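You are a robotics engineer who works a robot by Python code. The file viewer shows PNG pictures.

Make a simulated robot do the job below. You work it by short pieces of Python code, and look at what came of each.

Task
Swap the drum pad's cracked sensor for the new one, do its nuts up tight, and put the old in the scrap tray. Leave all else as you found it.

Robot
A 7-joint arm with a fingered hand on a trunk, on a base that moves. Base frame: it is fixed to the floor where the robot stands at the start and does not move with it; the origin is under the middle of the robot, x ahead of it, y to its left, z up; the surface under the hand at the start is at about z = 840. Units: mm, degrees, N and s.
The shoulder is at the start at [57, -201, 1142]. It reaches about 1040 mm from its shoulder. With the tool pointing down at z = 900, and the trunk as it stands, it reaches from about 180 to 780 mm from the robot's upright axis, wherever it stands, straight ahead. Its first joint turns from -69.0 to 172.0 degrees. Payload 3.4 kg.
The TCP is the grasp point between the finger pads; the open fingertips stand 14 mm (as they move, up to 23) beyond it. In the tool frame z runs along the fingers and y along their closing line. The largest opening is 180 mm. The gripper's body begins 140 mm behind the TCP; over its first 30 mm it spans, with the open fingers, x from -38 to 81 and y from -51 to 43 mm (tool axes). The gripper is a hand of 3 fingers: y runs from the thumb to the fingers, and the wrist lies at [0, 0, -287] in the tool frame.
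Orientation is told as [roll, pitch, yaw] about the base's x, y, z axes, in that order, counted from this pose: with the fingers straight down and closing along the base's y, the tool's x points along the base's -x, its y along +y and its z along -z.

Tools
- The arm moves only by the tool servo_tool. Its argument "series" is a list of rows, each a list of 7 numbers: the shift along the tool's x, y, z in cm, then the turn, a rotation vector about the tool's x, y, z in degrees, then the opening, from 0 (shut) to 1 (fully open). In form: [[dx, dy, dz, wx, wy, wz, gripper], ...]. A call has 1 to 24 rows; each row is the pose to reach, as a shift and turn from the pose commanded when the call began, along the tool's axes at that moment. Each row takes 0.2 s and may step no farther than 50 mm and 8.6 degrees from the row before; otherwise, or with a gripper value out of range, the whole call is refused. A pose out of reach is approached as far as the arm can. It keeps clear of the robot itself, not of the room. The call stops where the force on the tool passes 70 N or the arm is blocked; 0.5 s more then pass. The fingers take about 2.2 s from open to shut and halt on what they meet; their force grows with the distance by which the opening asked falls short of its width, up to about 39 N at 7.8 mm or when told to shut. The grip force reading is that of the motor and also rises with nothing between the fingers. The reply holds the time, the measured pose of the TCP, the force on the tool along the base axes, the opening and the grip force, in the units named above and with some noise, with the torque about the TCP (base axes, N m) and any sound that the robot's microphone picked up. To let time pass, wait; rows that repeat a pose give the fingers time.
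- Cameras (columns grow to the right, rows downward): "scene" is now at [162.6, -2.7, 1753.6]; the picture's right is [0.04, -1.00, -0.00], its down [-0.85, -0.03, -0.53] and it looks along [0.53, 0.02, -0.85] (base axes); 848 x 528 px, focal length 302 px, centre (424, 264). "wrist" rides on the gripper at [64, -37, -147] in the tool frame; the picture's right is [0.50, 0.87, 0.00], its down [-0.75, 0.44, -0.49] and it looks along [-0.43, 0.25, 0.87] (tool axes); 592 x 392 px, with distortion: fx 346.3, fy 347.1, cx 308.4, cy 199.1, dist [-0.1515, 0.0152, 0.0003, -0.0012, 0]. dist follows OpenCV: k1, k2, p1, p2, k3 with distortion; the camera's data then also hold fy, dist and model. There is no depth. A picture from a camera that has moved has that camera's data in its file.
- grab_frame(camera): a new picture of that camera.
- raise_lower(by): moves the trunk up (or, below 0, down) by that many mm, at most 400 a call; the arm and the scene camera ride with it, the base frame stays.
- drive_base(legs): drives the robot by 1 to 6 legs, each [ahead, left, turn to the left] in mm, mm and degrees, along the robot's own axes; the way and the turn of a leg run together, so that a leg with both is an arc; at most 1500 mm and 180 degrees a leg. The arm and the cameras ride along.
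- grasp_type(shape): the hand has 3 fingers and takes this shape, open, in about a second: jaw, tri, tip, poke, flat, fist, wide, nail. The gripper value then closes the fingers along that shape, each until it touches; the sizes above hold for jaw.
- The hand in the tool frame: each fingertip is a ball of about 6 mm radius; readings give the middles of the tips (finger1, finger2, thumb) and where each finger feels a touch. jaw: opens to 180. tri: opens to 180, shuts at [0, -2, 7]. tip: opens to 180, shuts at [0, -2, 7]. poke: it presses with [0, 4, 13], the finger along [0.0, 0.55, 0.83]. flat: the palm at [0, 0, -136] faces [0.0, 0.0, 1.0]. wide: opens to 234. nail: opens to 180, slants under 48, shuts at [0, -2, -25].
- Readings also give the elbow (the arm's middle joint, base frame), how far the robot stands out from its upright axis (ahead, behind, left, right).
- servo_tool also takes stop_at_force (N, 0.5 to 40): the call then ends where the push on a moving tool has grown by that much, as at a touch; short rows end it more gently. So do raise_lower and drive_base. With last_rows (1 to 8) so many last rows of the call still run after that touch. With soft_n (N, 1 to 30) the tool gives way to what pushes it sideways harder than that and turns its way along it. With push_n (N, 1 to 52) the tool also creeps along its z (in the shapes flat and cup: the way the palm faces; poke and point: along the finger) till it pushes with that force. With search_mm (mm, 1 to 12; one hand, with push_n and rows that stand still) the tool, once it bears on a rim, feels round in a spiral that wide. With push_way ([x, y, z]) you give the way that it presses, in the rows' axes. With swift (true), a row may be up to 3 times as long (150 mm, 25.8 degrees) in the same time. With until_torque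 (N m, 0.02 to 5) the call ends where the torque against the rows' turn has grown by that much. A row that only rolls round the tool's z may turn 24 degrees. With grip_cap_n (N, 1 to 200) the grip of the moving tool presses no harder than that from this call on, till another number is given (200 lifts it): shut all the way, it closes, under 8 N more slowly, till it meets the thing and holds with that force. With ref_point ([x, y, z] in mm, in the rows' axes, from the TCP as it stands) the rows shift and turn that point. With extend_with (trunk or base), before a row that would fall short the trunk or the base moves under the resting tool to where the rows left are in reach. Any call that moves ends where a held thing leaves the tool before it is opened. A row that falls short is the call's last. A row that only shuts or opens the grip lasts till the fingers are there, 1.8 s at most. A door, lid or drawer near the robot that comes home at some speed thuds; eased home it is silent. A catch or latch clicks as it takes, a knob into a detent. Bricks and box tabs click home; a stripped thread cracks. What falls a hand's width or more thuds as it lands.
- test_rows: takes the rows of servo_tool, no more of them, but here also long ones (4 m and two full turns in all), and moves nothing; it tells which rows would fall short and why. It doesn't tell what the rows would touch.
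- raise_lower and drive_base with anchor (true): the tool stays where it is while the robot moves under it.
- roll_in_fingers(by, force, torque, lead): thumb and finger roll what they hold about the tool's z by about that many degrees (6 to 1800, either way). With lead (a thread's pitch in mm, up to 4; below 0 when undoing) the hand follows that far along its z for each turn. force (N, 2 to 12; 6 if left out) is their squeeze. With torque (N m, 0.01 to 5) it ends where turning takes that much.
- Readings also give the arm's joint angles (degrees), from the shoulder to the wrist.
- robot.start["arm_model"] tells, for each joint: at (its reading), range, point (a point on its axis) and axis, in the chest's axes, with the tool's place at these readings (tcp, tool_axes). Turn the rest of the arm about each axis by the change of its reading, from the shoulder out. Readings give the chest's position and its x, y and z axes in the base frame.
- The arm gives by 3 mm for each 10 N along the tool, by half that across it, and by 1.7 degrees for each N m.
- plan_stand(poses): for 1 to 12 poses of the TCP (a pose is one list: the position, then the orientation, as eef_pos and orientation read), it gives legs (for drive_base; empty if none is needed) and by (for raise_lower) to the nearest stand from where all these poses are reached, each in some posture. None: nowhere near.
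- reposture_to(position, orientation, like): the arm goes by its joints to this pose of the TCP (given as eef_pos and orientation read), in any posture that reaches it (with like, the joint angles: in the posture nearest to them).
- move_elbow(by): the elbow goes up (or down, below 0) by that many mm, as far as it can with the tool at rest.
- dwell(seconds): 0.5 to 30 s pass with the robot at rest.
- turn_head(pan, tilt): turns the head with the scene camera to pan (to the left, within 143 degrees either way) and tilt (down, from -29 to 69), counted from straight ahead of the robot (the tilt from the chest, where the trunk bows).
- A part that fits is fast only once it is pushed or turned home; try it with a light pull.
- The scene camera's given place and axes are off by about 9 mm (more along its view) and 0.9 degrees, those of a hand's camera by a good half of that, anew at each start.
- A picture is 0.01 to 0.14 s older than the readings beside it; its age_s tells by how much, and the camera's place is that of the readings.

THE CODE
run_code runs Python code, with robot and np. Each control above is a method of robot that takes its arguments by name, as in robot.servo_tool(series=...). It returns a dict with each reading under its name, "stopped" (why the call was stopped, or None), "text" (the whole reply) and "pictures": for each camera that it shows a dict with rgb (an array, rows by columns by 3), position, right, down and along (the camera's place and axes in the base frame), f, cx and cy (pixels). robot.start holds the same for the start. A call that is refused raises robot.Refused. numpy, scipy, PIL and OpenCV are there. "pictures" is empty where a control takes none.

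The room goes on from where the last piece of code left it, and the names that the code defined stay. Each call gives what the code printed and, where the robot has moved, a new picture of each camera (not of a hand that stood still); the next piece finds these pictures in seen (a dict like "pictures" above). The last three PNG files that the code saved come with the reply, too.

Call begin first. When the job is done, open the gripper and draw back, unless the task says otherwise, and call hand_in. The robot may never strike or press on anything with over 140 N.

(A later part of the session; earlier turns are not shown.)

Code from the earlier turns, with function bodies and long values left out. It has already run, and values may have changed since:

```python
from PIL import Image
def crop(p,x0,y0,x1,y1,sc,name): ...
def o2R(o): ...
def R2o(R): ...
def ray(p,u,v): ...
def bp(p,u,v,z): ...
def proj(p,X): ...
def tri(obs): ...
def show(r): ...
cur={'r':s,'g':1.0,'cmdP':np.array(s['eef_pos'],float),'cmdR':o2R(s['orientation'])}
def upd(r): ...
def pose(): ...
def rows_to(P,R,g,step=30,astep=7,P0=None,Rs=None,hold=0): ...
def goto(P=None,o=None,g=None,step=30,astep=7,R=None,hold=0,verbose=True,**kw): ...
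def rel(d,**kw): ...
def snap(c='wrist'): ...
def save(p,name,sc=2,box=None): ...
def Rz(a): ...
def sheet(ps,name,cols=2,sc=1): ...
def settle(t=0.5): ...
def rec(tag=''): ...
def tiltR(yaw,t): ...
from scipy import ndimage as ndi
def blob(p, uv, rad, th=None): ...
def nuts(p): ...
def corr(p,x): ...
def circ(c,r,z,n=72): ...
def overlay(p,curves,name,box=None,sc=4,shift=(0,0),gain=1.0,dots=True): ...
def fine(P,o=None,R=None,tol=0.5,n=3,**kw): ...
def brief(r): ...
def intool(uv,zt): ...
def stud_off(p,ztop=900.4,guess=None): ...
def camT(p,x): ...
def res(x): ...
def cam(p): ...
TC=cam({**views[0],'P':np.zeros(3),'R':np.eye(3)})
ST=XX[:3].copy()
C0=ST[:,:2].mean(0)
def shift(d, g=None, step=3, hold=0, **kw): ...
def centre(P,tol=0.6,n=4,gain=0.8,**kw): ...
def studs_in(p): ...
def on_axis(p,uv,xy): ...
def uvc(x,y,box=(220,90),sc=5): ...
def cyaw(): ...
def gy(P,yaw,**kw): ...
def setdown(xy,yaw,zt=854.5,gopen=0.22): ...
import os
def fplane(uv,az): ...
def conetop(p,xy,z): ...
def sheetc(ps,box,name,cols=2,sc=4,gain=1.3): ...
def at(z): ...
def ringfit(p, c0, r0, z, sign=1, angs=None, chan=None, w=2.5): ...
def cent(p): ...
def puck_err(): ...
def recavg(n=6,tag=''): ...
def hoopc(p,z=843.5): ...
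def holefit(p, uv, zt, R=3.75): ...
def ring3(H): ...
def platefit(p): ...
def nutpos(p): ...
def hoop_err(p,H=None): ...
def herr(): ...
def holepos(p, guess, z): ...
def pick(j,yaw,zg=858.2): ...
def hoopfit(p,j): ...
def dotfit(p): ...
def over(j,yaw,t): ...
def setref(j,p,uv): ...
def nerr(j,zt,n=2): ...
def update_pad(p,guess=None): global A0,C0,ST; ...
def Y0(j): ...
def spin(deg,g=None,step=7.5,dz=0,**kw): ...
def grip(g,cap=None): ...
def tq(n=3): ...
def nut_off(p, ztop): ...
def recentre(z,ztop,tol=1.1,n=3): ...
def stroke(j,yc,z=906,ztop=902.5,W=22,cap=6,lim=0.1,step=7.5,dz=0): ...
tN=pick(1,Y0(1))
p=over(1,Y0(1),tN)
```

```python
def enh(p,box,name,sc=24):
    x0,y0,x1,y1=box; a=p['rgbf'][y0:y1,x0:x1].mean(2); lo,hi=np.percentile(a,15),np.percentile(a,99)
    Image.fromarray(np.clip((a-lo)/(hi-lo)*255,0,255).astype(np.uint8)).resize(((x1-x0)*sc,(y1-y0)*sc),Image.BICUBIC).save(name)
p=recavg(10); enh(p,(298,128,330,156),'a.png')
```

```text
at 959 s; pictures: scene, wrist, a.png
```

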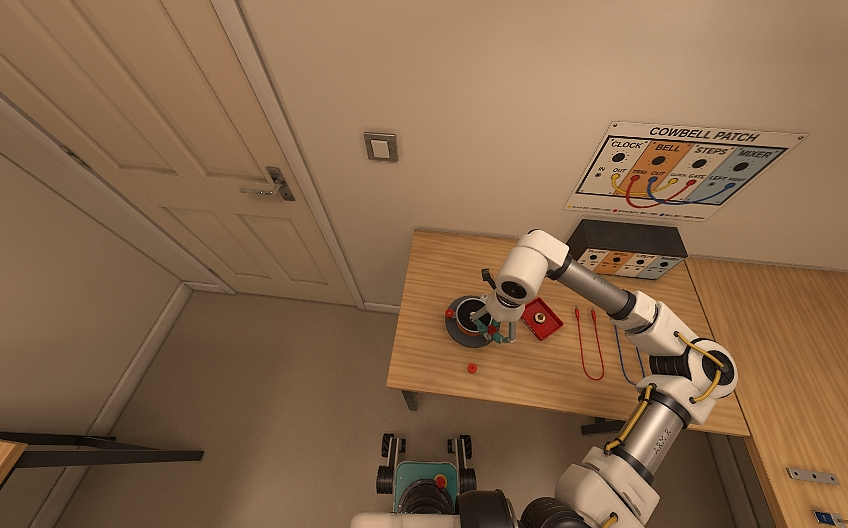

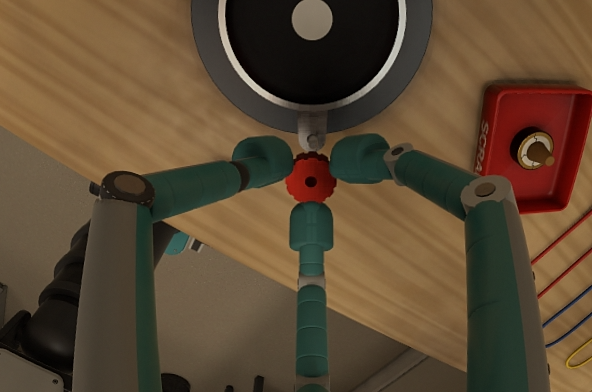

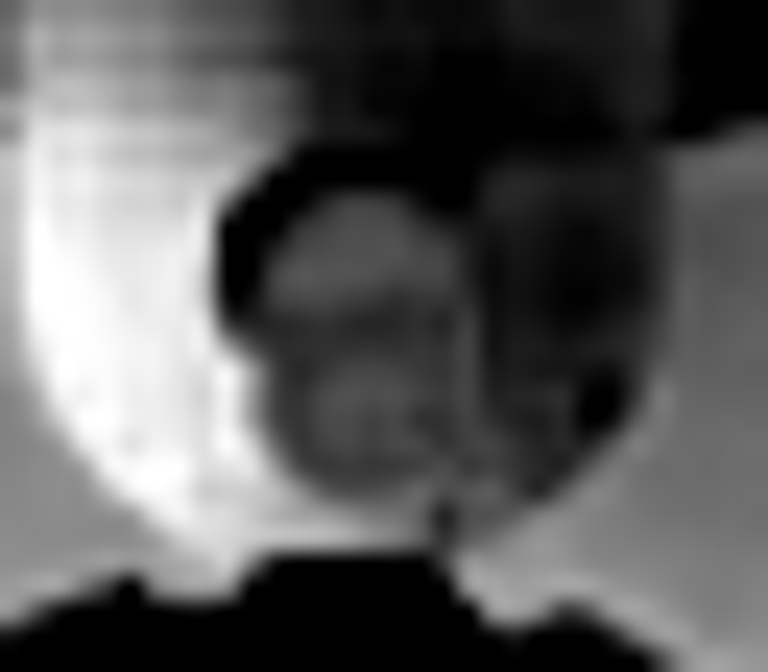

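```python
setref(1,p,uvc(366,430,(298,128),24))
def place(j,zt):
    e,p=nerr(j,zt)
    shift([*e,930-pose()[0][2]],step=5); e,p=nerr(j,zt)
    shift([*e,922.5-pose()[0][2]],step=2,stop_at_force=1.5); e,p=nerr(j,zt)
    for i in range(5):
        if np.linalg.norm(e)<0.55: break
        shift([*(e*0.6),0]); e,p=nerr(j,zt)
    p1=p
    r=shift([0,0,907-pose()[0][2]],step=0.8,stop_at_force=1.8); e,p=nerr(j,zt); brief(cur['r'])
    sheetc([p1,p],(250,110,380,230),'a.png',2,5.5)
place(1,4.8)
```

```text
[ 467.33 -171.38] [-65.52 -36.72] [-65.5  -36.81]
P [ 466.  -170.9  955.9] e [ 1.69 -0.94] [ 1.73 -0.95] r 50.57 uv [311.42 181.25] F [0.02, 0.03, -0.45]
P [ 467.1 -172.1  932.2] e [ 0.38 -0.45] [ 0.45 -0.39] r 50.8 uv [311.   181.35] F [0.73, 0.3, 0.21]
P [ 465.7 -173.3  922.8] e [0.12 0.38] [0.11 0.37] r 51.0 uv [311.   181.35] F [0.05, 0.08, 0.01]
STOP stopped in row 18: the force on the tool changed by as much as was asked; the commanded pose now lies on the row's line, as far along as the tool got
P [ 466.8 -173.9  910.5] e [0.12 0.39] [0.09 0.39] r 51.17 uv [310.32 181.95] F [-0.7, 0.5, -1.44]
time 968.1; eef_pos [466.8, -173.9, 910.5]; orientation [0.2, -0.1, 179.2]; ft_force [-0.1, 0.4, -1.5]; mean force [-0.7, 0.5, -1.44]; ft_torque [0.01, -0.01, 0.03]; gripper_width 22.2; finger_force 4.6; fingertips [[13.2, 7.6, 5.7], [-12.8, 7.1, 6.5], [-0.3, -16.6, 7.0]]; touch [[11.1, 6.8, 5.6], [-10.2, 6.2, 6.2], [-0.8, -13.7, 7.3]];
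at 968 s; pictures: scene, wrist, a.png
```

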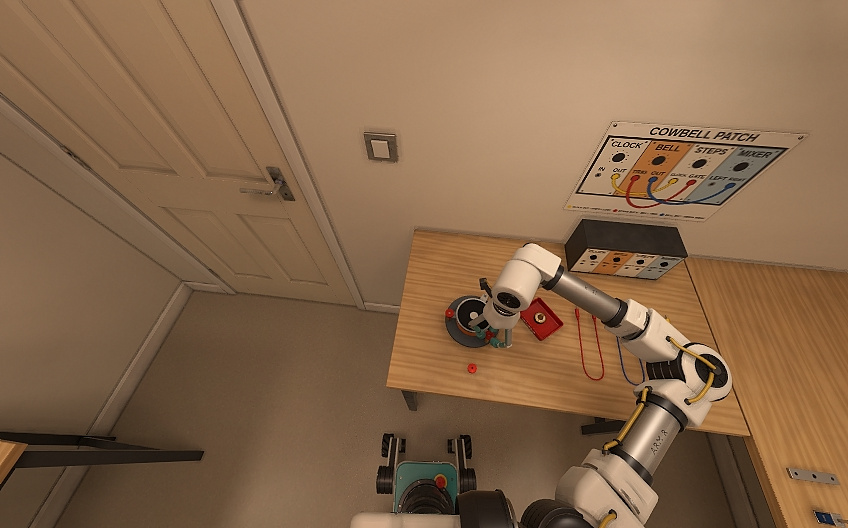

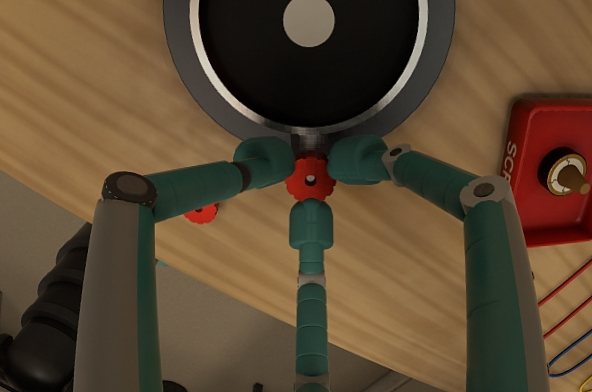

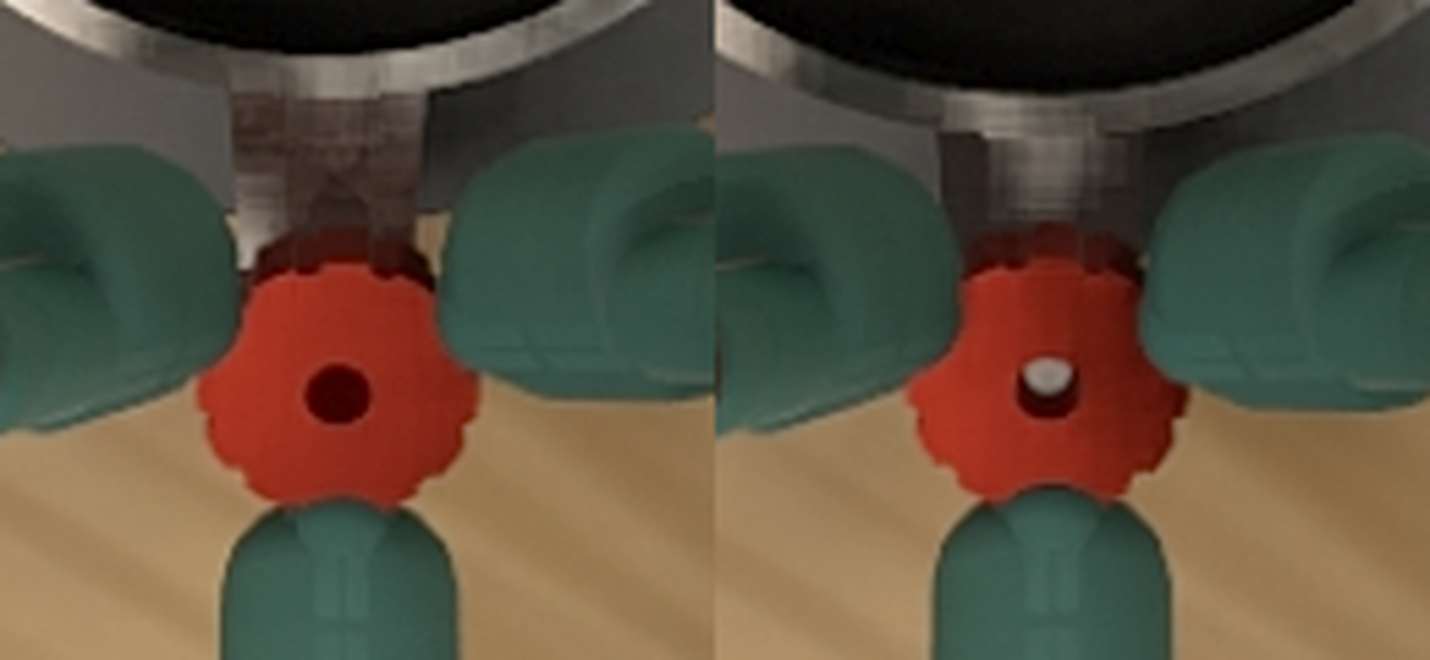

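```python
log=[]
for i in range(10):
    st=stroke(1,Y0(1),z=907.3,ztop=904.5,W=25,step=10,dz=0.5 if i<4 else 0.15,lim=0.08)
    if i%3==0: log.append(recavg(2))
    if st is None or st: break
sheetc(log,(280,150,345,215),'a.png',4,6)
```

```text
d [-0.4  0.5 -0.4] turned 49.9 Tz 0.020 F [ 0.41  0.36 -0.23] [-0.08 -1.83  0.8 ] w 23.2 z 907.7 None 
d [0.22 0.48 0.5 ] turned 49.6 Tz 0.035 F [-0.2   0.11 -0.36] [ 0.27 -1.47  0.15] w 19.6 z 907.2 None 
d [0.06 0.39 0.6 ] turned 49.9 Tz 0.050 F [-0.48  0.59  0.16] [-0.41  2.38  0.16] w 21.5 z 906.7 None 
d [ 0.7  -0.08  0.6 ] turned 49.8 Tz 0.020 F [-0.35 -0.21  0.05] [-0.51  2.4   0.34] w 23.4 z 906.3 None 
d [0.06 0.25 0.2 ] turned 49.7 Tz 0.035 F [ 0.3  -0.04  0.3 ] [-0.04 -1.92  0.04] w 23.7 z 907.2 None 
d [-0.58  0.3   0.6 ] turned 49.9 Tz 0.050 F [-0.24 -0.19  0.04] [ 0.07 -1.09  0.18] w 23.3 z 906.5 None 
d [ 0.3  -0.03  0.3 ] turned 49.7 Tz 0.035 F [-0.74 -0.26 -0.17] [ 0.74 -0.31  0.  ] w 21.7 z 906.1 None 
d [ 0.85 -0.2   0.7 ] turned 49.9 Tz 0.050 F [ 0.49 -0.43 -0.03] [0.18 1.33 0.16] w 21.4 z 905.8 None 
d [-0.4   0.04  0.5 ] turned 50.1 Tz 0.030 F [ 0.36 -0.75 -0.14] [0.33 0.16 0.12] w 21.7 z 906.2 None 
d [-0.44 -0.18 -0.9 ] turned 50.2 Tz 0.025 F [ 0.11  0.41 -0.03] [ 0.63 -0.07  1.68] w 23.5 z 906.0 None
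at 1056 s; pictures: scene, wrist, a.png
```

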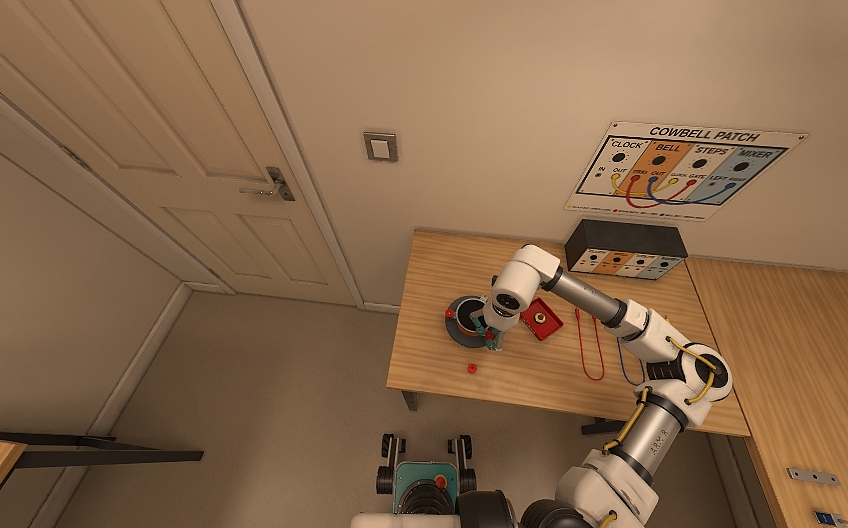

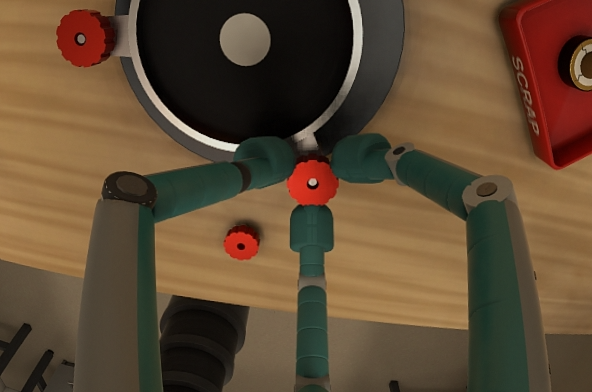

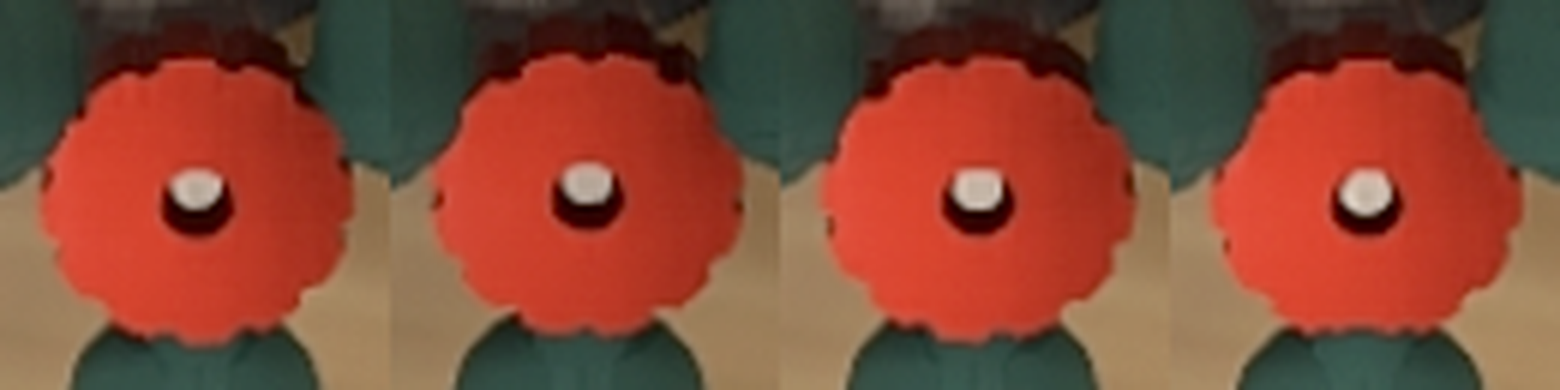

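```python
log=[]
def run_down(j,n,z,ztop,lim=0.09):
    for i in range(n):
        st=stroke(j,Y0(j),z=z,ztop=ztop,W=24,step=8,dz=0.13,lim=lim)
        if st is None or st: break
        if i%4==0: log.append(recavg(2))
    log.append(recavg(2)); return st
st=run_down(1,18,905.8,902.3)
sheetc(log[-4:],(280,150,345,215),'a.png',4,6)
```

```text
d [-0.9  -0.31 -0.3 ] turned 47.7 Tz 0.045 F [-0.18  0.06  0.02] [ 0.84 -2.33  0.86] w 25.3 z 907.1 None 
d [-0.54 -0.96 -0.6 ] turned 47.8 Tz 0.025 F [-0.14  0.57  0.06] [1.11 0.4  0.68] w 21.8 z 906.7 None 
d [ 0.33 -0.53 -0.9 ] turned 47.7 Tz 0.000 F [0.5  0.14 0.79] [-0.67  1.67  0.98] w 21.6 z 906.2 None 
d [-0.54 -0.67 -0.4 ] turned 47.7 Tz -0.015 F [-0.41  0.15 -0.07] [ 0.26  0.6  -0.17] w 23.6 z 905.5 None 
d [-0.69 -0.52  0.8 ] turned 47.9 Tz 0.005 F [-1.03 -0.09  0.53] [-0.14  1.48 -0.21] w 24.1 z 904.4 None 
d [ 0.26 -0.32  0.  ] turned 47.8 Tz 0.005 F [-0.58  0.01  0.02] [0.07 0.65 0.3 ] w 23.9 z 905.4 None 
d [-0.5  -0.32  0.2 ] turned 47.8 Tz 0.030 F [ 0.02 -0.43 -0.48] [-1.06  0.88  0.11] w 23.7 z 905.3 None 
d [-0.08  0.42 -0.4 ] turned 48.1 Tz 0.035 F [-0.49  0.57 -0.27] [ 0.03  0.44 -0.1 ] w 21.8 z 904.8 None 
d [-0.24 -0.33  0.2 ] turned 48.0 Tz 0.035 F [ 0.15  0.6  -0.12] [ 3.15  0.51 -0.08] w 21.3 z 905.3 None 
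d [ 0.37 -0.58 -0.6 ] turned 47.7 Tz 0.015 F [0.   1.23 0.09] [ 0.09  1.52 -0.08] w 20.4 z 905.9 None 
d [ 0.34 -0.25  0.1 ] turned 47.8 Tz 0.045 F [ 0.32  0.1  -0.05] [-0.06  2.44 -0.15] w 21.5 z 905.5 None 
d [-0.01 -0.25  0.  ] turned 47.6 Tz 0.015 F [0.05 0.36 0.36] [-0.22  0.62 -0.02] w 21.5 z 905.3 None 
d [-0.32 -0.44 -0.5 ] turned 48.0 Tz 0.020 F [-0.28  0.12  0.27] [1.1  0.94 0.04] w 21.3 z 905.7 None 
d [-0.15 -0.78 -0.4 ] turned 47.7 Tz 0.065 F [-0.33  0.01 -0.08] [1.86 0.78 0.05] w 22.2 z 906.1 None 
d [-0.68 -0.42  0.2 ] turned 47.5 Tz 0.100 F [ 0.19 -0.37 -0.2 ] [-0.46 -0.19 -0.07] w 22.5 z 905.8 None 
d [-0.66 -0.19  0.7 ] turned 40.0 Tz 0.050 F [-0.19 -0.27 -0.02] [ 0.1  -2.29  0.41] w 24.6 z 905.8 stopped in row 6: the torque grew by the amount asked; the commanded p
at 1190 s; pictures: scene, wrist, a.png
```

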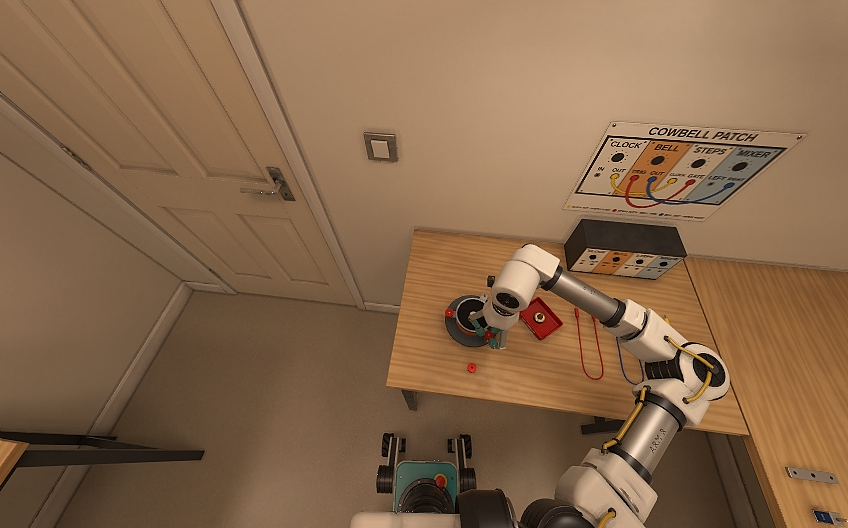

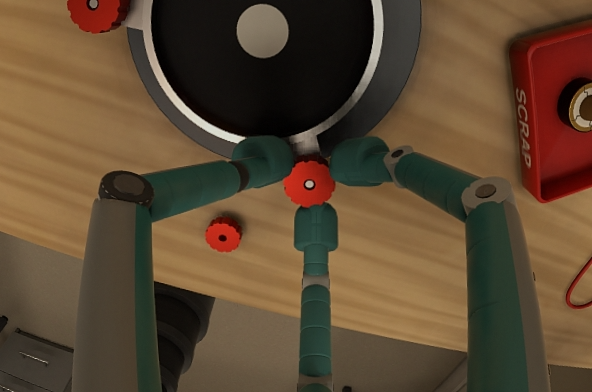

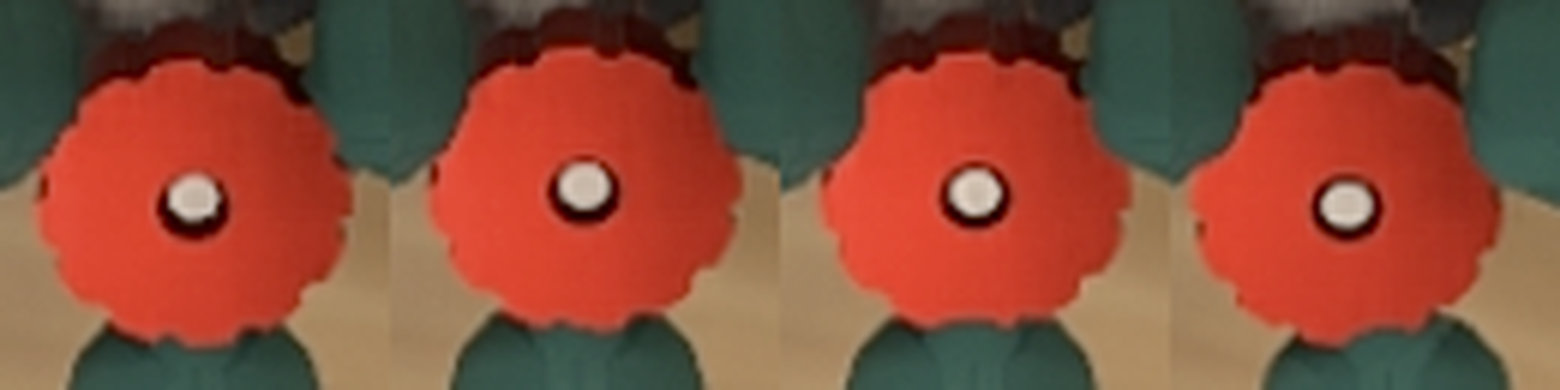

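```python
grip(0.2); shift([0,0,45],step=6); settle()
tN=pick(2,290); print(cur['r']['joint angles'])
os.replace('a.png','b.png')
p=over(2,290,tN); print(cur['r']['joint angles'])
```

```text
[ 387.3  -126.64  853.7 ] [315.2  168.76] 76
[ 386.93 -125.59  853.7 ] [311.41 182.23] 91 [ 386.  -124.   860.8]
[ 386.7 -125.5  858.5]
time 1210.2; eef_pos [386.8, -125.4, 858.5]; orientation [0.1, -0.1, -69.9]; ft_force [0.7, -0.7, -0.1]; mean force [0.04, 0.14, 0.09]; ft_torque [-0.01, 0.0, 0.05]; gripper_width 22.3; finger_force 7.3; fingertips [[13.3, 8.7, 7.1], [-14.9, 9.1, 7.4], [-0.2, -16.2, 5.9]]; touch [[10.2, 7.0, 6.7], [-12.4, 5.8, 7.1], [0.0, -11.7, 6.9]]; 
time 1212.3; eef_pos [385.3, -125.6, 877.4]; orientation [0.2, -0.1, -69.9]; ft_force [0.1, -0.2, -0.3]; mean force [-0.2, 0.02, 0.04]; ft_torque [0.01, -0.01, 0.01]; gripper_width 20.8; finger_force 7.0; fingertips [[14.8, 7.7, 7.4], [-15.2, 9.2, 8.0], [-0.7, -15.6, 7.0]]; touch [[10.7, 6.8, 6.2], [-11.3, 6.3, 6.7], [0.1, -12.4, 7.1]]; 
in hand [-1.23  0.93  4.8 ] [313.07 183.86] 91
[96.5, 49.5, -81.2, 126.6, -86.7, 96.8, -123.0]
(array([ 530.16, -134.68,   50.6 ]), 49, np.float64(0.06192401217643351)) (array([ 529.97, -134.77,   12.23]), 45, np.float64(0.05606560615217582))
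[103.4, 42.5, -80.0, 86.6, -87.2, 103.9, -155.0]
at 1218 s; pictures: scene, wrist, b.png, a.png
```

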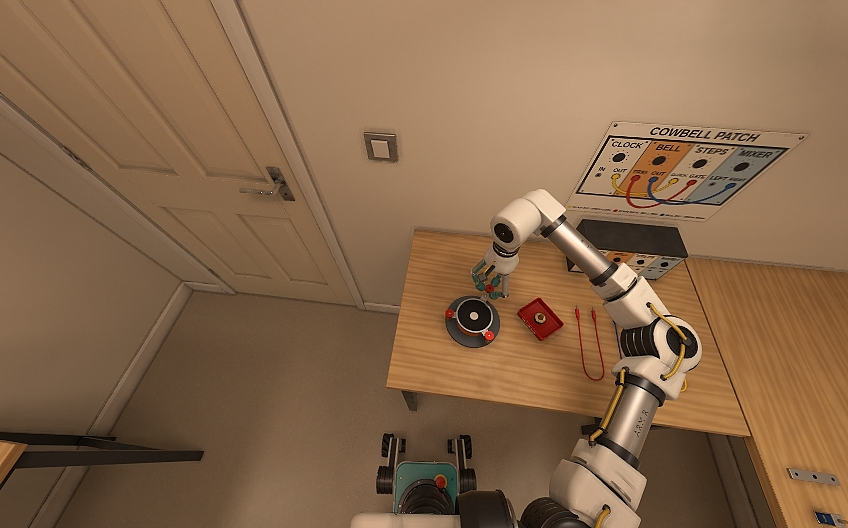

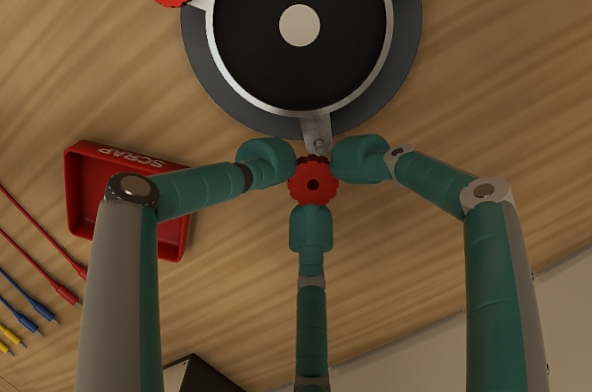

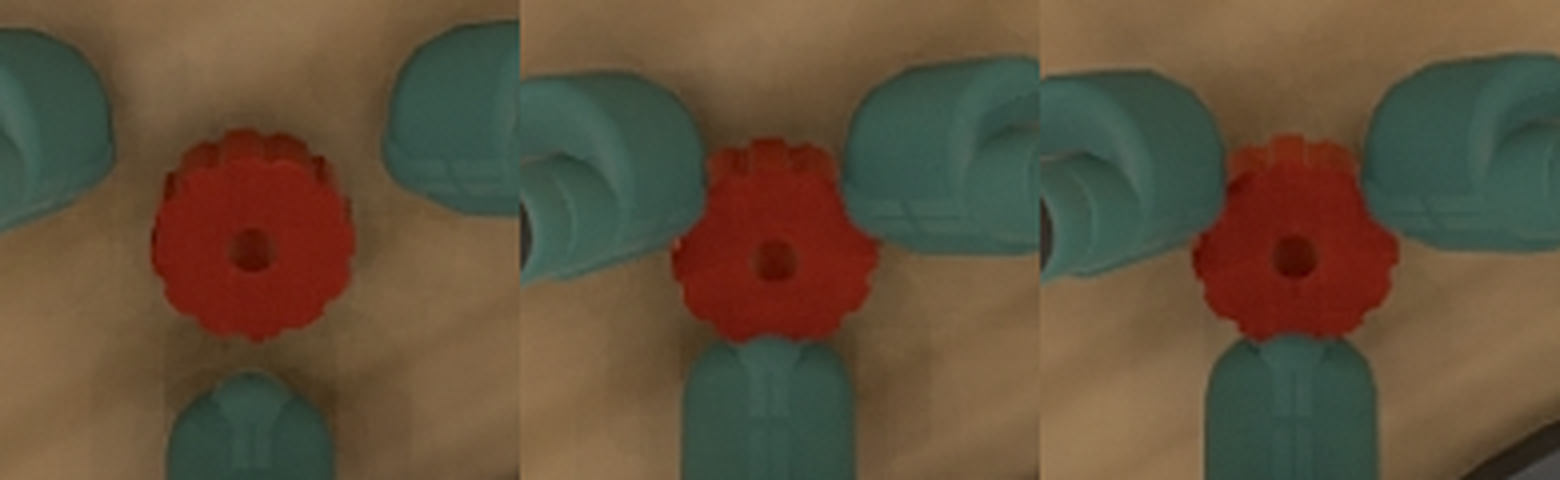

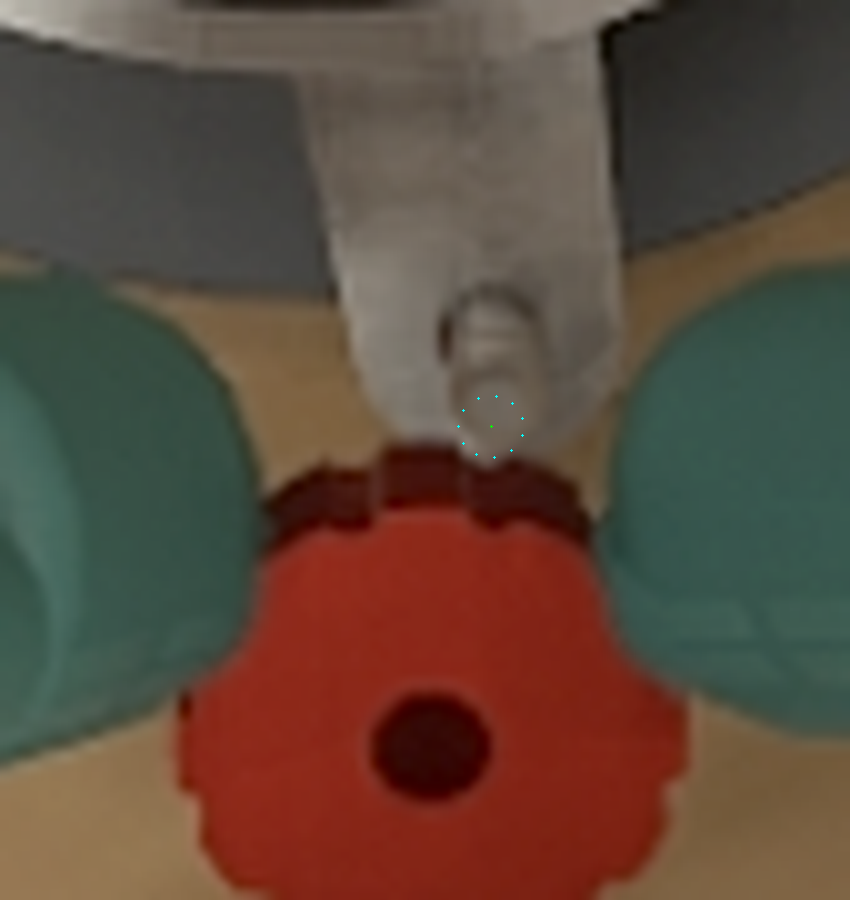

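```python
setref(2,p,uvc(497,408,(270,110),10))
place(2,5.0)
```

```text
[ 594.69 -173.6 ] [ 64.54 -38.91] [ 64.73 -38.83]
P [ 590.1 -176.3  954.7] e [3.33 3.78] [3.33 3.8 ] r 50.63 uv [312.69 184.07] F [-0.44, -0.27, -0.31]
P [ 595.6 -168.7  930.4] e [-1.66 -2.56] [-1.52 -2.44] r 50.92 uv [312.72 184.44] F [-0.17, -0.14, -0.22]
P [ 594.6 -173.6  922.7] e [0.13 0.77] [0.24 0.73] r 50.9 uv [312.61 184.  ] F [-0.27, 0.01, -0.2]
P [ 594.7 -173.7  923.3] e [0.08 0.91] [0.12 0.9 ] r 50.87 uv [312.61 184.  ] F [-0.36, -0.14, 0.1]
P [ 595.7 -171.1  923.7] e [-0.74 -1.32] [-0.65 -1.35] r 51.04 uv [312.55 184.02] F [-0.18, 0.04, -0.12]
P [ 594.4 -173.1  923.1] e [ 0.24 -0.17] [ 0.33 -0.21] r 51.02 uv [312.61 184.  ] F [-0.06, 0.07, 0.1]
STOP stopped in row 20: the force on the tool changed by as much as was asked; the commanded pose now lies on the row's line, as far along as the tool got
P [ 594.  -172.8  909.8] e [-0.35  0.46] [-0.26  0.46] r 51.21 uv [313.1  185.07] F [2.48, 0.7, -1.04]
time 1231.3; eef_pos [594.0, -172.8, 909.8]; orientation [-0.1, -0.1, -70.2]; ft_force [2.0, 0.6, -1.1]; mean force [2.48, 0.7, -1.04]; ft_torque [0.01, -0.03, 0.01]; gripper_width 19.0; finger_force 6.8; fingertips [[13.0, 6.5, 7.2], [-13.7, 7.5, 7.4], [-0.6, -15.2, 6.8]]; touch [[10.7, 6.2, 6.8], [-10.6, 6.5, 6.8], [0.3, -11.8, 6.5]];
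at 1231 s; pictures: scene, wrist, a.png
```

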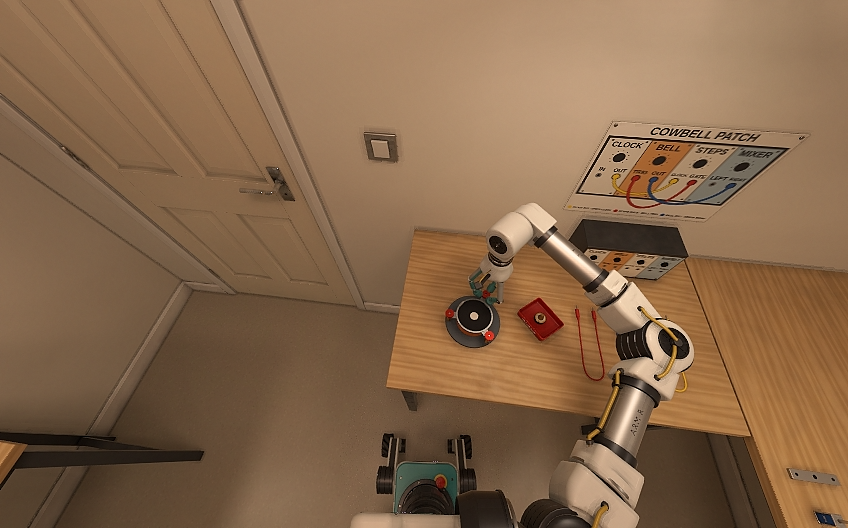

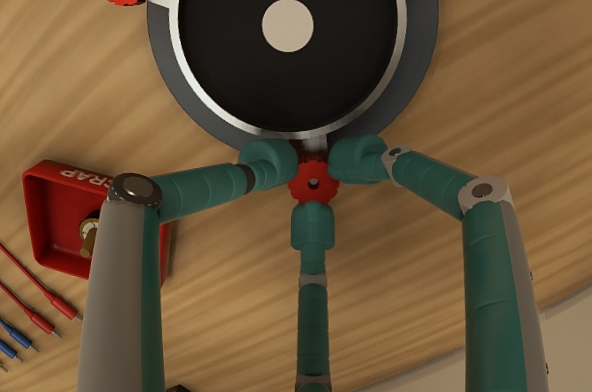

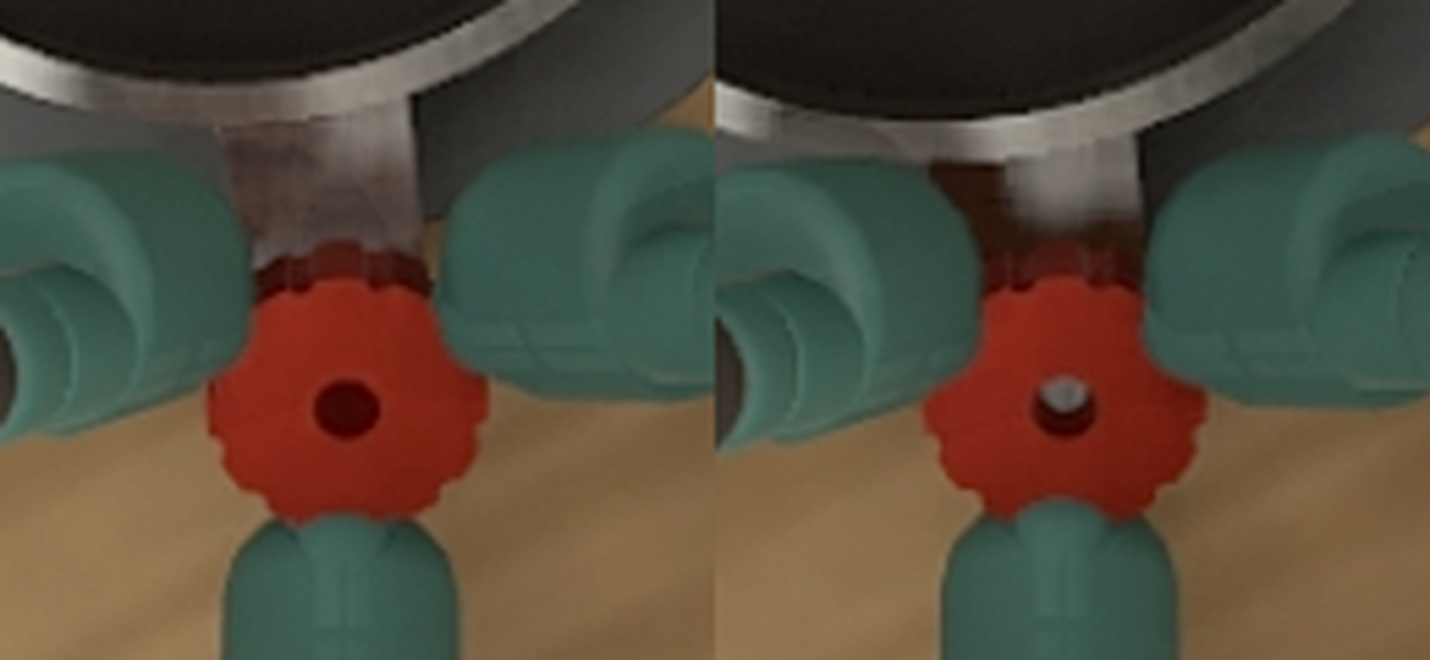

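```python
r=spin(86,step=8,dz=0.4,until_torque=0.08); brief(r)
log=[]; YC={0:Y0(0),1:Y0(1),2:Y0(2)-120}
for i in range(9):
    st=stroke(2,YC[2],z=907.3,ztop=904.3,W=25,step=10,dz=0.5 if i<3 else 0.15,lim=0.08)
    if i%3==0: log.append(recavg(2))
    if st is None or st: break
log.append(recavg(2))
sheetc(log,(280,150,345,215),'a.png',4,6)
```

```text
time 1234.2; eef_pos [594.7, -173.1, 909.5]; orientation [0.0, -0.2, -156.4]; ft_force [1.4, 0.1, -1.0]; ft_torque [-0.02, -0.01, 0.0]; gripper_width 19.1; finger_force 6.8; fingertips [[13.0, 6.5, 7.2], [-13.7, 7.5, 7.4], [-0.6, -15.2, 6.8]]; touch [[11.1, 5.7, 6.5], [-11.3, 5.8, 7.1], [-1.0, -11.7, 7.2]]; 
d [ 0.04 -0.61 -0.8 ] turned 50.3 Tz 0.015 F [-0.01  0.71  0.  ] [2.2  2.02 2.14] w 21.2 z 906.2 None 
d [-0.42  0.41 -0.6 ] turned 49.9 Tz 0.010 F [-0.37  0.18  0.02] [0.35 0.77 0.01] w 22.3 z 907.2 None 
d [ 0.64 -0.4   0.6 ] turned 50.1 Tz 0.030 F [ 0.5  -0.22  0.31] [ 1.04 -0.34  0.9 ] w 22.6 z 906.3 None 
d [-0.07 -0.68 -0.1 ] turned 50.0 Tz 0.035 F [-0.04  0.38 -0.05] [ 1.12  0.38 -0.21] w 23.2 z 906.2 None 
d [ 0.93 -0.44  0.  ] turned 50.1 Tz 0.025 F [ 1.   -1.15 -0.27] [-0.61  0.47  0.49] w 21.5 z 907.0 None 
d [-0.34 -0.42  0.5 ] turned 49.8 Tz 0.040 F [-0.23  0.82  0.01] [0.41 1.02 0.29] w 22.1 z 906.2 None 
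d [-0.35 -0.3   0.7 ] turned 49.9 Tz 0.025 F [ 0.03 -0.26  0.03] [0.01 0.83 0.34] w 24.4 z 906.2 None 
d [-0.14  0.98  0.  ] turned 50.1 Tz -0.010 F [0.67 0.76 0.42] [1.61 0.2  1.01] w 21.3 z 905.6 None 
d [-0.13  0.5   0.  ] turned 50.2 Tz 0.035 F [-0.6   0.48  0.33] [ 0.3  -0.13 -0.06] w 23.3 z 908.0 None
at 1312 s; pictures: scene, wrist, a.png
```

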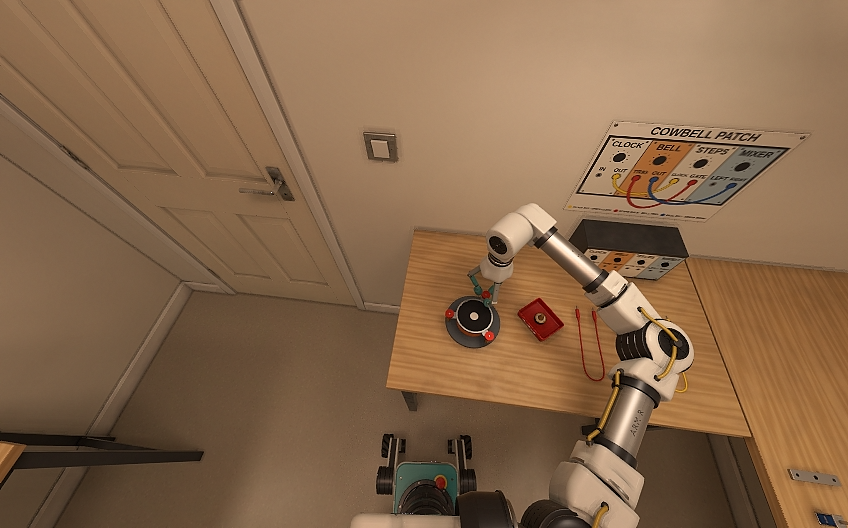

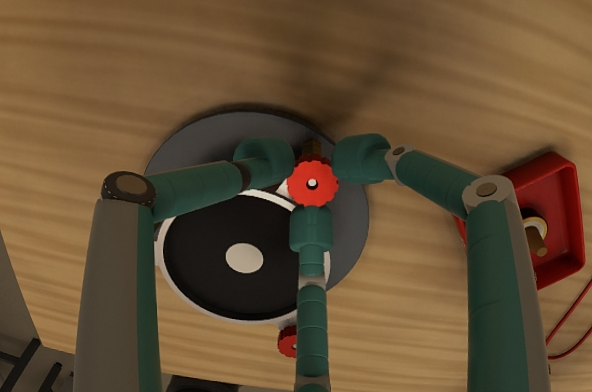

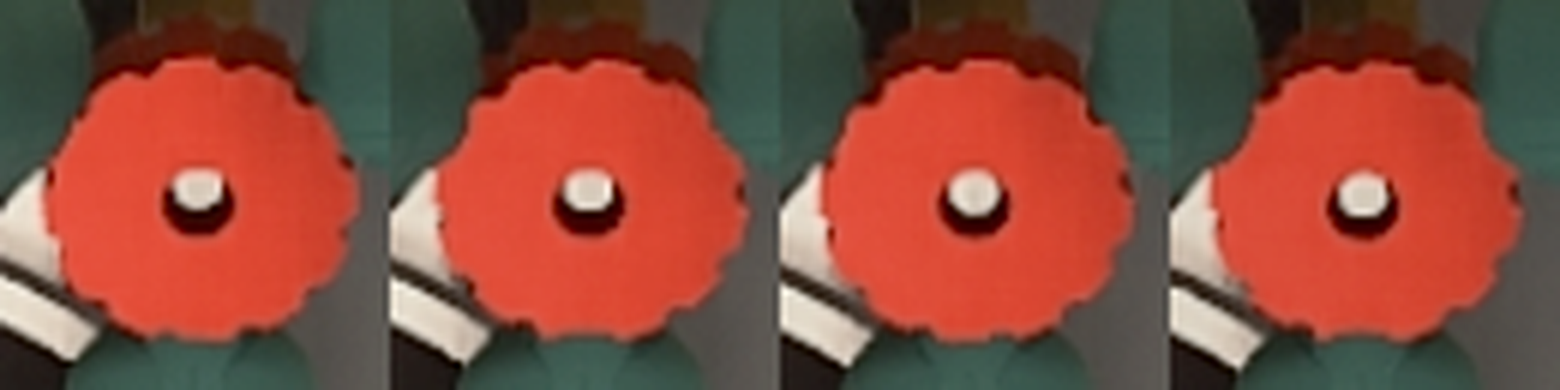

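```python
log=[]
def run_down(j,n,z,ztop,lim=0.09):
    for i in range(n):
        st=stroke(j,YC[j],z=z,ztop=ztop,W=24,step=8,dz=0.13,lim=lim)
        if st is None or st: break
        if i%4==0: log.append(recavg(2))
    log.append(recavg(2)); return st
st=run_down(2,17,905.8,902.3)
sheetc(log[-4:],(280,150,345,215),'a.png',4,6)
```

```text
d [-0.04  0.46  0.1 ] turned 48.1 Tz 0.055 F [ 0.25  0.41 -0.23] [-0.78  2.66  0.09] w 22.8 z 904.7 None 
d [ 0.73 -0.23  0.2 ] turned 48.3 Tz 0.030 F [-0.36  0.21 -0.04] [ 2.69  1.44 -0.2 ] w 21.5 z 905.0 None 
d [-0.22 -0.63 -0.7 ] turned 47.7 Tz 0.020 F [ 0.01  0.44 -0.21] [0.67 1.57 0.26] w 23.0 z 906.1 None 
d [-0.08 -0.38  0.3 ] turned 47.8 Tz 0.035 F [-1.01 -0.22  0.24] [-2.52  3.58  0.24] w 18.4 z 903.6 None 
d [-0.39 -0.87  0.3 ] turned 47.8 Tz 0.035 F [-0.17  0.37  0.  ] [1.92 1.86 0.51] w 20.8 z 902.8 None 
d [-0.93 -0.4   0.2 ] turned 47.6 Tz 0.035 F [-0.55 -0.56 -0.06] [-1.3   3.12  0.12] w 19.3 z 903.8 None 
d [0.09 0.99 0.5 ] turned 47.7 Tz 0.040 F [-0.43  0.04  0.23] [-0.01  2.35  0.21] w 21.3 z 905.1 None 
d [-0.18  0.79  0.8 ] turned 48.1 Tz 0.030 F [-0.87  0.41 -0.37] [-2.57  1.11 -0.07] w 20.9 z 904.6 None 
d [-0.35  0.09  0.  ] turned 47.8 Tz 0.015 F [-0.09  0.67 -0.07] [-0.17  0.18 -0.09] w 21.8 z 905.0 None 
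d [-0.35  0.51 -0.7 ] turned 48.1 Tz 0.025 F [-0.21  0.14  0.02] [ 1.59  2.97 -0.22] w 22.6 z 906.7 None 
d [ 0.72  0.65 -0.8 ] turned 48.0 Tz -0.005 F [-1.1   0.1  -0.23] [0.12 2.43 0.71] w 23.6 z 905.7 None 
d [ 0.64  0.1  -0.5 ] turned 47.8 Tz 0.015 F [ 0.   -0.76  0.16] [-2.33  0.38  0.02] w 21.1 z 904.7 None 
d [-0.82 -0.4   0.5 ] turned 47.8 Tz 0.080 F [-1.57 -0.14  0.08] [-0.77  1.36  0.78] w 21.9 z 903.7 None 
d [-1.07  0.02  0.3 ] turned 41.7 Tz 0.095 F [-0.51  0.96 -0.35] [0.48 1.79 0.53] w 22.3 z 904.1 stopped in row 6: the torque grew by the amount asked; the commanded p
at 1438 s; pictures: scene, wrist, a.png
```

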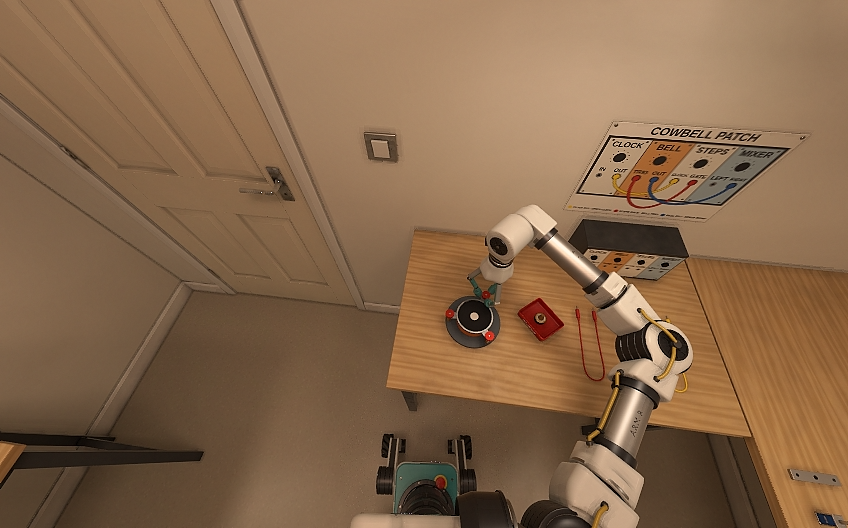

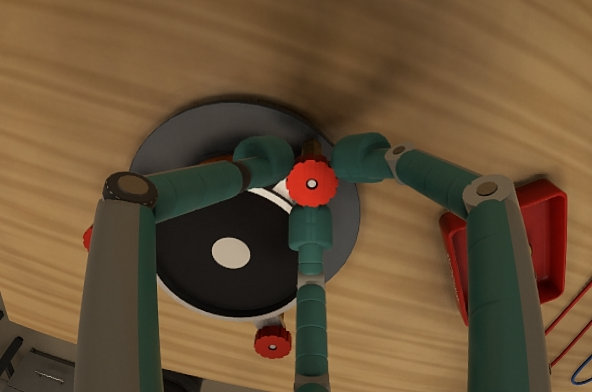

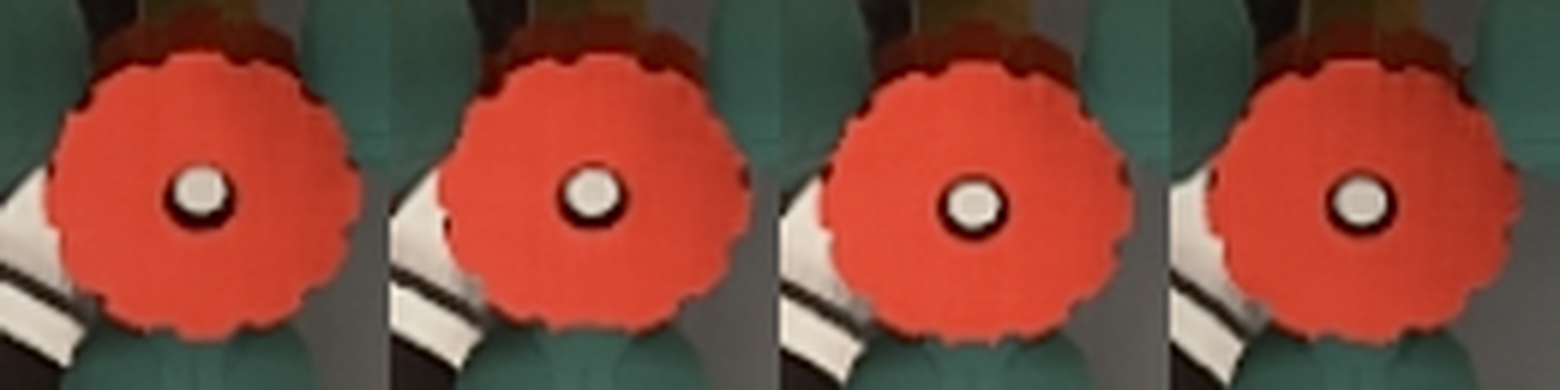

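```python
def nut_ang(p,ztop=901.7):
    o=nut_off(p,ztop); 
    if o is None: return np.nan,np.nan
    q=cam(p); c=p['P'][:2]+o; im=p['rgb'].astype(float); red=im[...,0]-1.5*im[...,1]
    a=np.radians(np.arange(0,360,1.5))
    def samp(r_):
        uv=np.array([proj(q,[c[0]+r_*np.cos(t),c[1]+r_*np.sin(t),ztop]) for t in a]); return ndi.map_coordinates(red,[uv[:,1],uv[:,0]],order=1)
    ref=samp(10.3); lvl=np.percentile(ref,60); v=np.mean([samp(r_) for r_ in (12.0,12.4,12.8)],0)/lvl
    m=ndi.binary_erosion(np.tile((ref>0.7*lvl)&(ndi.maximum_filter1d(v,20,mode='wrap')>0.5),3),iterations=3)[len(a):2*len(a)]
    v=np.clip(v,0,1); v=v-ndi.uniform_filter1d(v,20,mode='wrap')
    z=(v*m*np.exp(1j*12*a)).sum()/max(1,m.sum())
    return round((np.degrees(np.angle(z))/12)%30,1),round(abs(z),3)
def padang(p,j):
    # direction from the head's dot to the nut
    global C0
    o=nut_off(p,901.7); c=p['P'][:2]+o; d=dotfit(p)[0][:2]; return d.round(1),round(np.degrees(np.arctan2(*(c-d)[::-1])),1)
def tighten(j,cap,Tmax,nmax=11,stepdeg=4,W=22):
    grip(0.17); spin(cyaw()-(YC[j]+W),step=15); d=recentre(904.8,901.7,tol=0.9)
    p=rec(); print('open',d,nut_ang(p),padang(p,j)); Tb=tq(4)[0][2]
    grip(0.0,7); grip(0.0,cap); T,F=tq(2); y0=cyaw(); p=rec(); print('grip',cur['r']['finger_force'],'T %.3f'%(T[2]-Tb),F,nut_ang(p),'bias',Tb)
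    for i in range(nmax):
        r=spin(stepdeg,step=2); snd=[l for l in r['text'].split('\n') if 'sound' in l or 'hear' in l]
        T,F=tq(3); p=rec(); print('turn %.1f'%(y0-cyaw()),'T %.3f'%(T[2]-Tb),F,nut_ang(p),padang(p,j),cur['r']['finger_force'],snd,r['stopped'])
        if T[2]-Tb>Tmax or snd: break
    grip(0.17); p=rec(); print('released',nut_ang(p),padang(p,j))
    return p
p=tighten(2,16,0.2)
```

```text
open [-0.53 -0.02 -1.  ] (np.float64(15.7), np.float64(0.066)) (array([ 530.1, -136.3]), np.float64(-31.7))
grip 16.5 T -0.035 [-0.61  1.73 -0.08] (np.float64(16.2), np.float64(0.083)) bias 0.015
turn 3.6 T -0.012 [-0.58  0.57  0.18] (np.float64(16.0), np.float64(0.086)) (array([552.2, -85.5]), np.float64(-64.1)) 15.4 [] None
turn 7.5 T 0.092 [-0.49  0.06 -0.08] (np.float64(14.6), np.float64(0.094)) (array([ 530.5, -134.7]), np.float64(-31.3)) 16.7 [] None
turn 11.3 T 0.135 [-0.04 -0.    0.05] (np.float64(9.5), np.float64(0.092)) (array([ 530.1, -135.2]), np.float64(-30.7)) 15.9 [] None
turn 15.3 T 0.125 [2.29 0.18 0.09] (np.float64(6.4), np.float64(0.083)) (array([ 529.1, -134.9]), np.float64(-30.9)) 16.2 [] None
turn 19.3 T 0.112 [3.44 1.69 0.12] (np.float64(2.8), np.float64(0.092)) (array([ 529.2, -134.8]), np.float64(-30.8)) 16.0 [] None
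turn 23.4 T 0.152 [ 0.84  3.03 -2.01] (np.float64(29.6), np.float64(0.097)) (array([ 529.3, -134.6]), np.float64(-31.0)) 16.1 [] None
turn 27.3 T 0.155 [ 2.4   0.75 -2.08] (np.float64(26.2), np.float64(0.085)) (array([ 528.8, -134.7]), np.float64(-31.0)) 16.3 [] None
turn 31.3 T 0.185 [ 0.08  2.79 -2.93] (np.float64(21.8), np.float64(0.079)) (array([ 528.6, -134.7]), np.float64(-31.1)) 16.0 [] None
turn 35.6 T 0.148 [ 0.5  -0.06 -2.72] (np.float64(16.6), np.float64(0.088)) (array([ 528.6, -134.8]), np.float64(-33.1)) 16.1 [] None
turn 39.3 T 0.115 [-0.5  -0.9  -2.98] (np.float64(14.7), np.float64(0.082)) (array([ 530.9, -132.1]), np.float64(-34.6)) 16.0 [] None
turn 43.2 T 0.182 [-0.58 -1.33 -1.46] (np.float64(11.2), np.float64(0.073)) (array([ 532.6, -129.5]), np.float64(-36.8)) 16.1 [] None
released (np.float64(13.8), np.float64(0.069)) (array([ 532.7, -128.9]), np.float64(-36.9))
at 1488 s; pictures: scene, wrist
```

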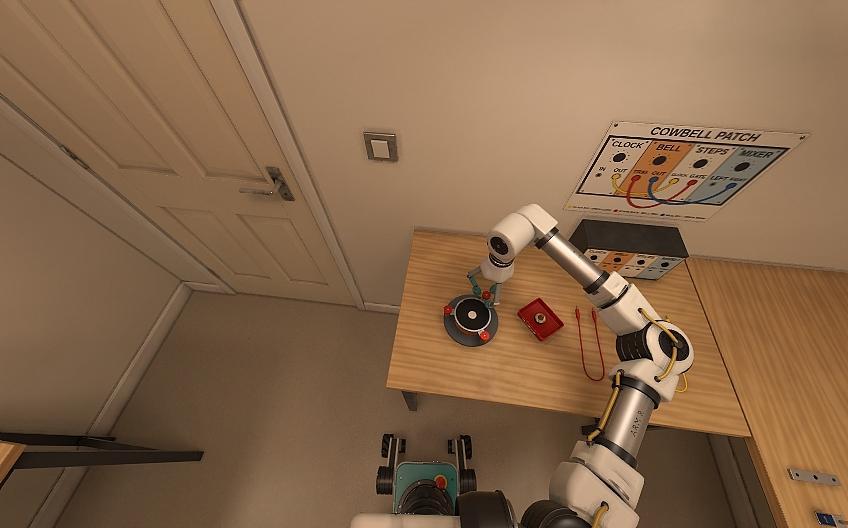

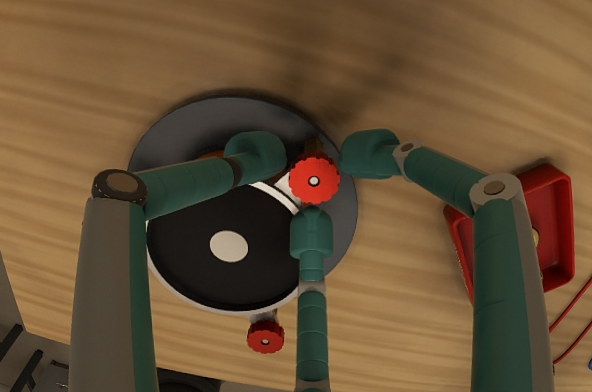

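```python
shift([0,0,35],step=6); settle()
def overview():
    gy([C0[0],C0[1],942],cyaw()); gy([C0[0],C0[1],938],117.6,g=0.75)
    p=recavg(4); ns=np.array(nuts(p)); 
    gs=[ns[np.linalg.norm(ns-proj(cam(p),ST[j]),axis=1).argmin()] for j in range(3)]
    update_pad(p,gs); return p
p=overview(); overlay(p,[ST,circ(C0,55.2,892)],'a.png',(170,0,460,290),4)
```

```text
[[ 545.13  -55.43  901.  ]
 [ 465.16 -158.96  901.  ]
 [ 595.24 -175.86  901.  ]] [ 535.18 -130.08] [75.31 75.73 75.52] 82.50223008700473
[[ 544.99  -55.53  901.  ]
 [ 465.7  -158.86  901.  ]
 [ 594.84 -175.86  901.  ]]
at 1495 s; pictures: scene, wrist, a.png
```

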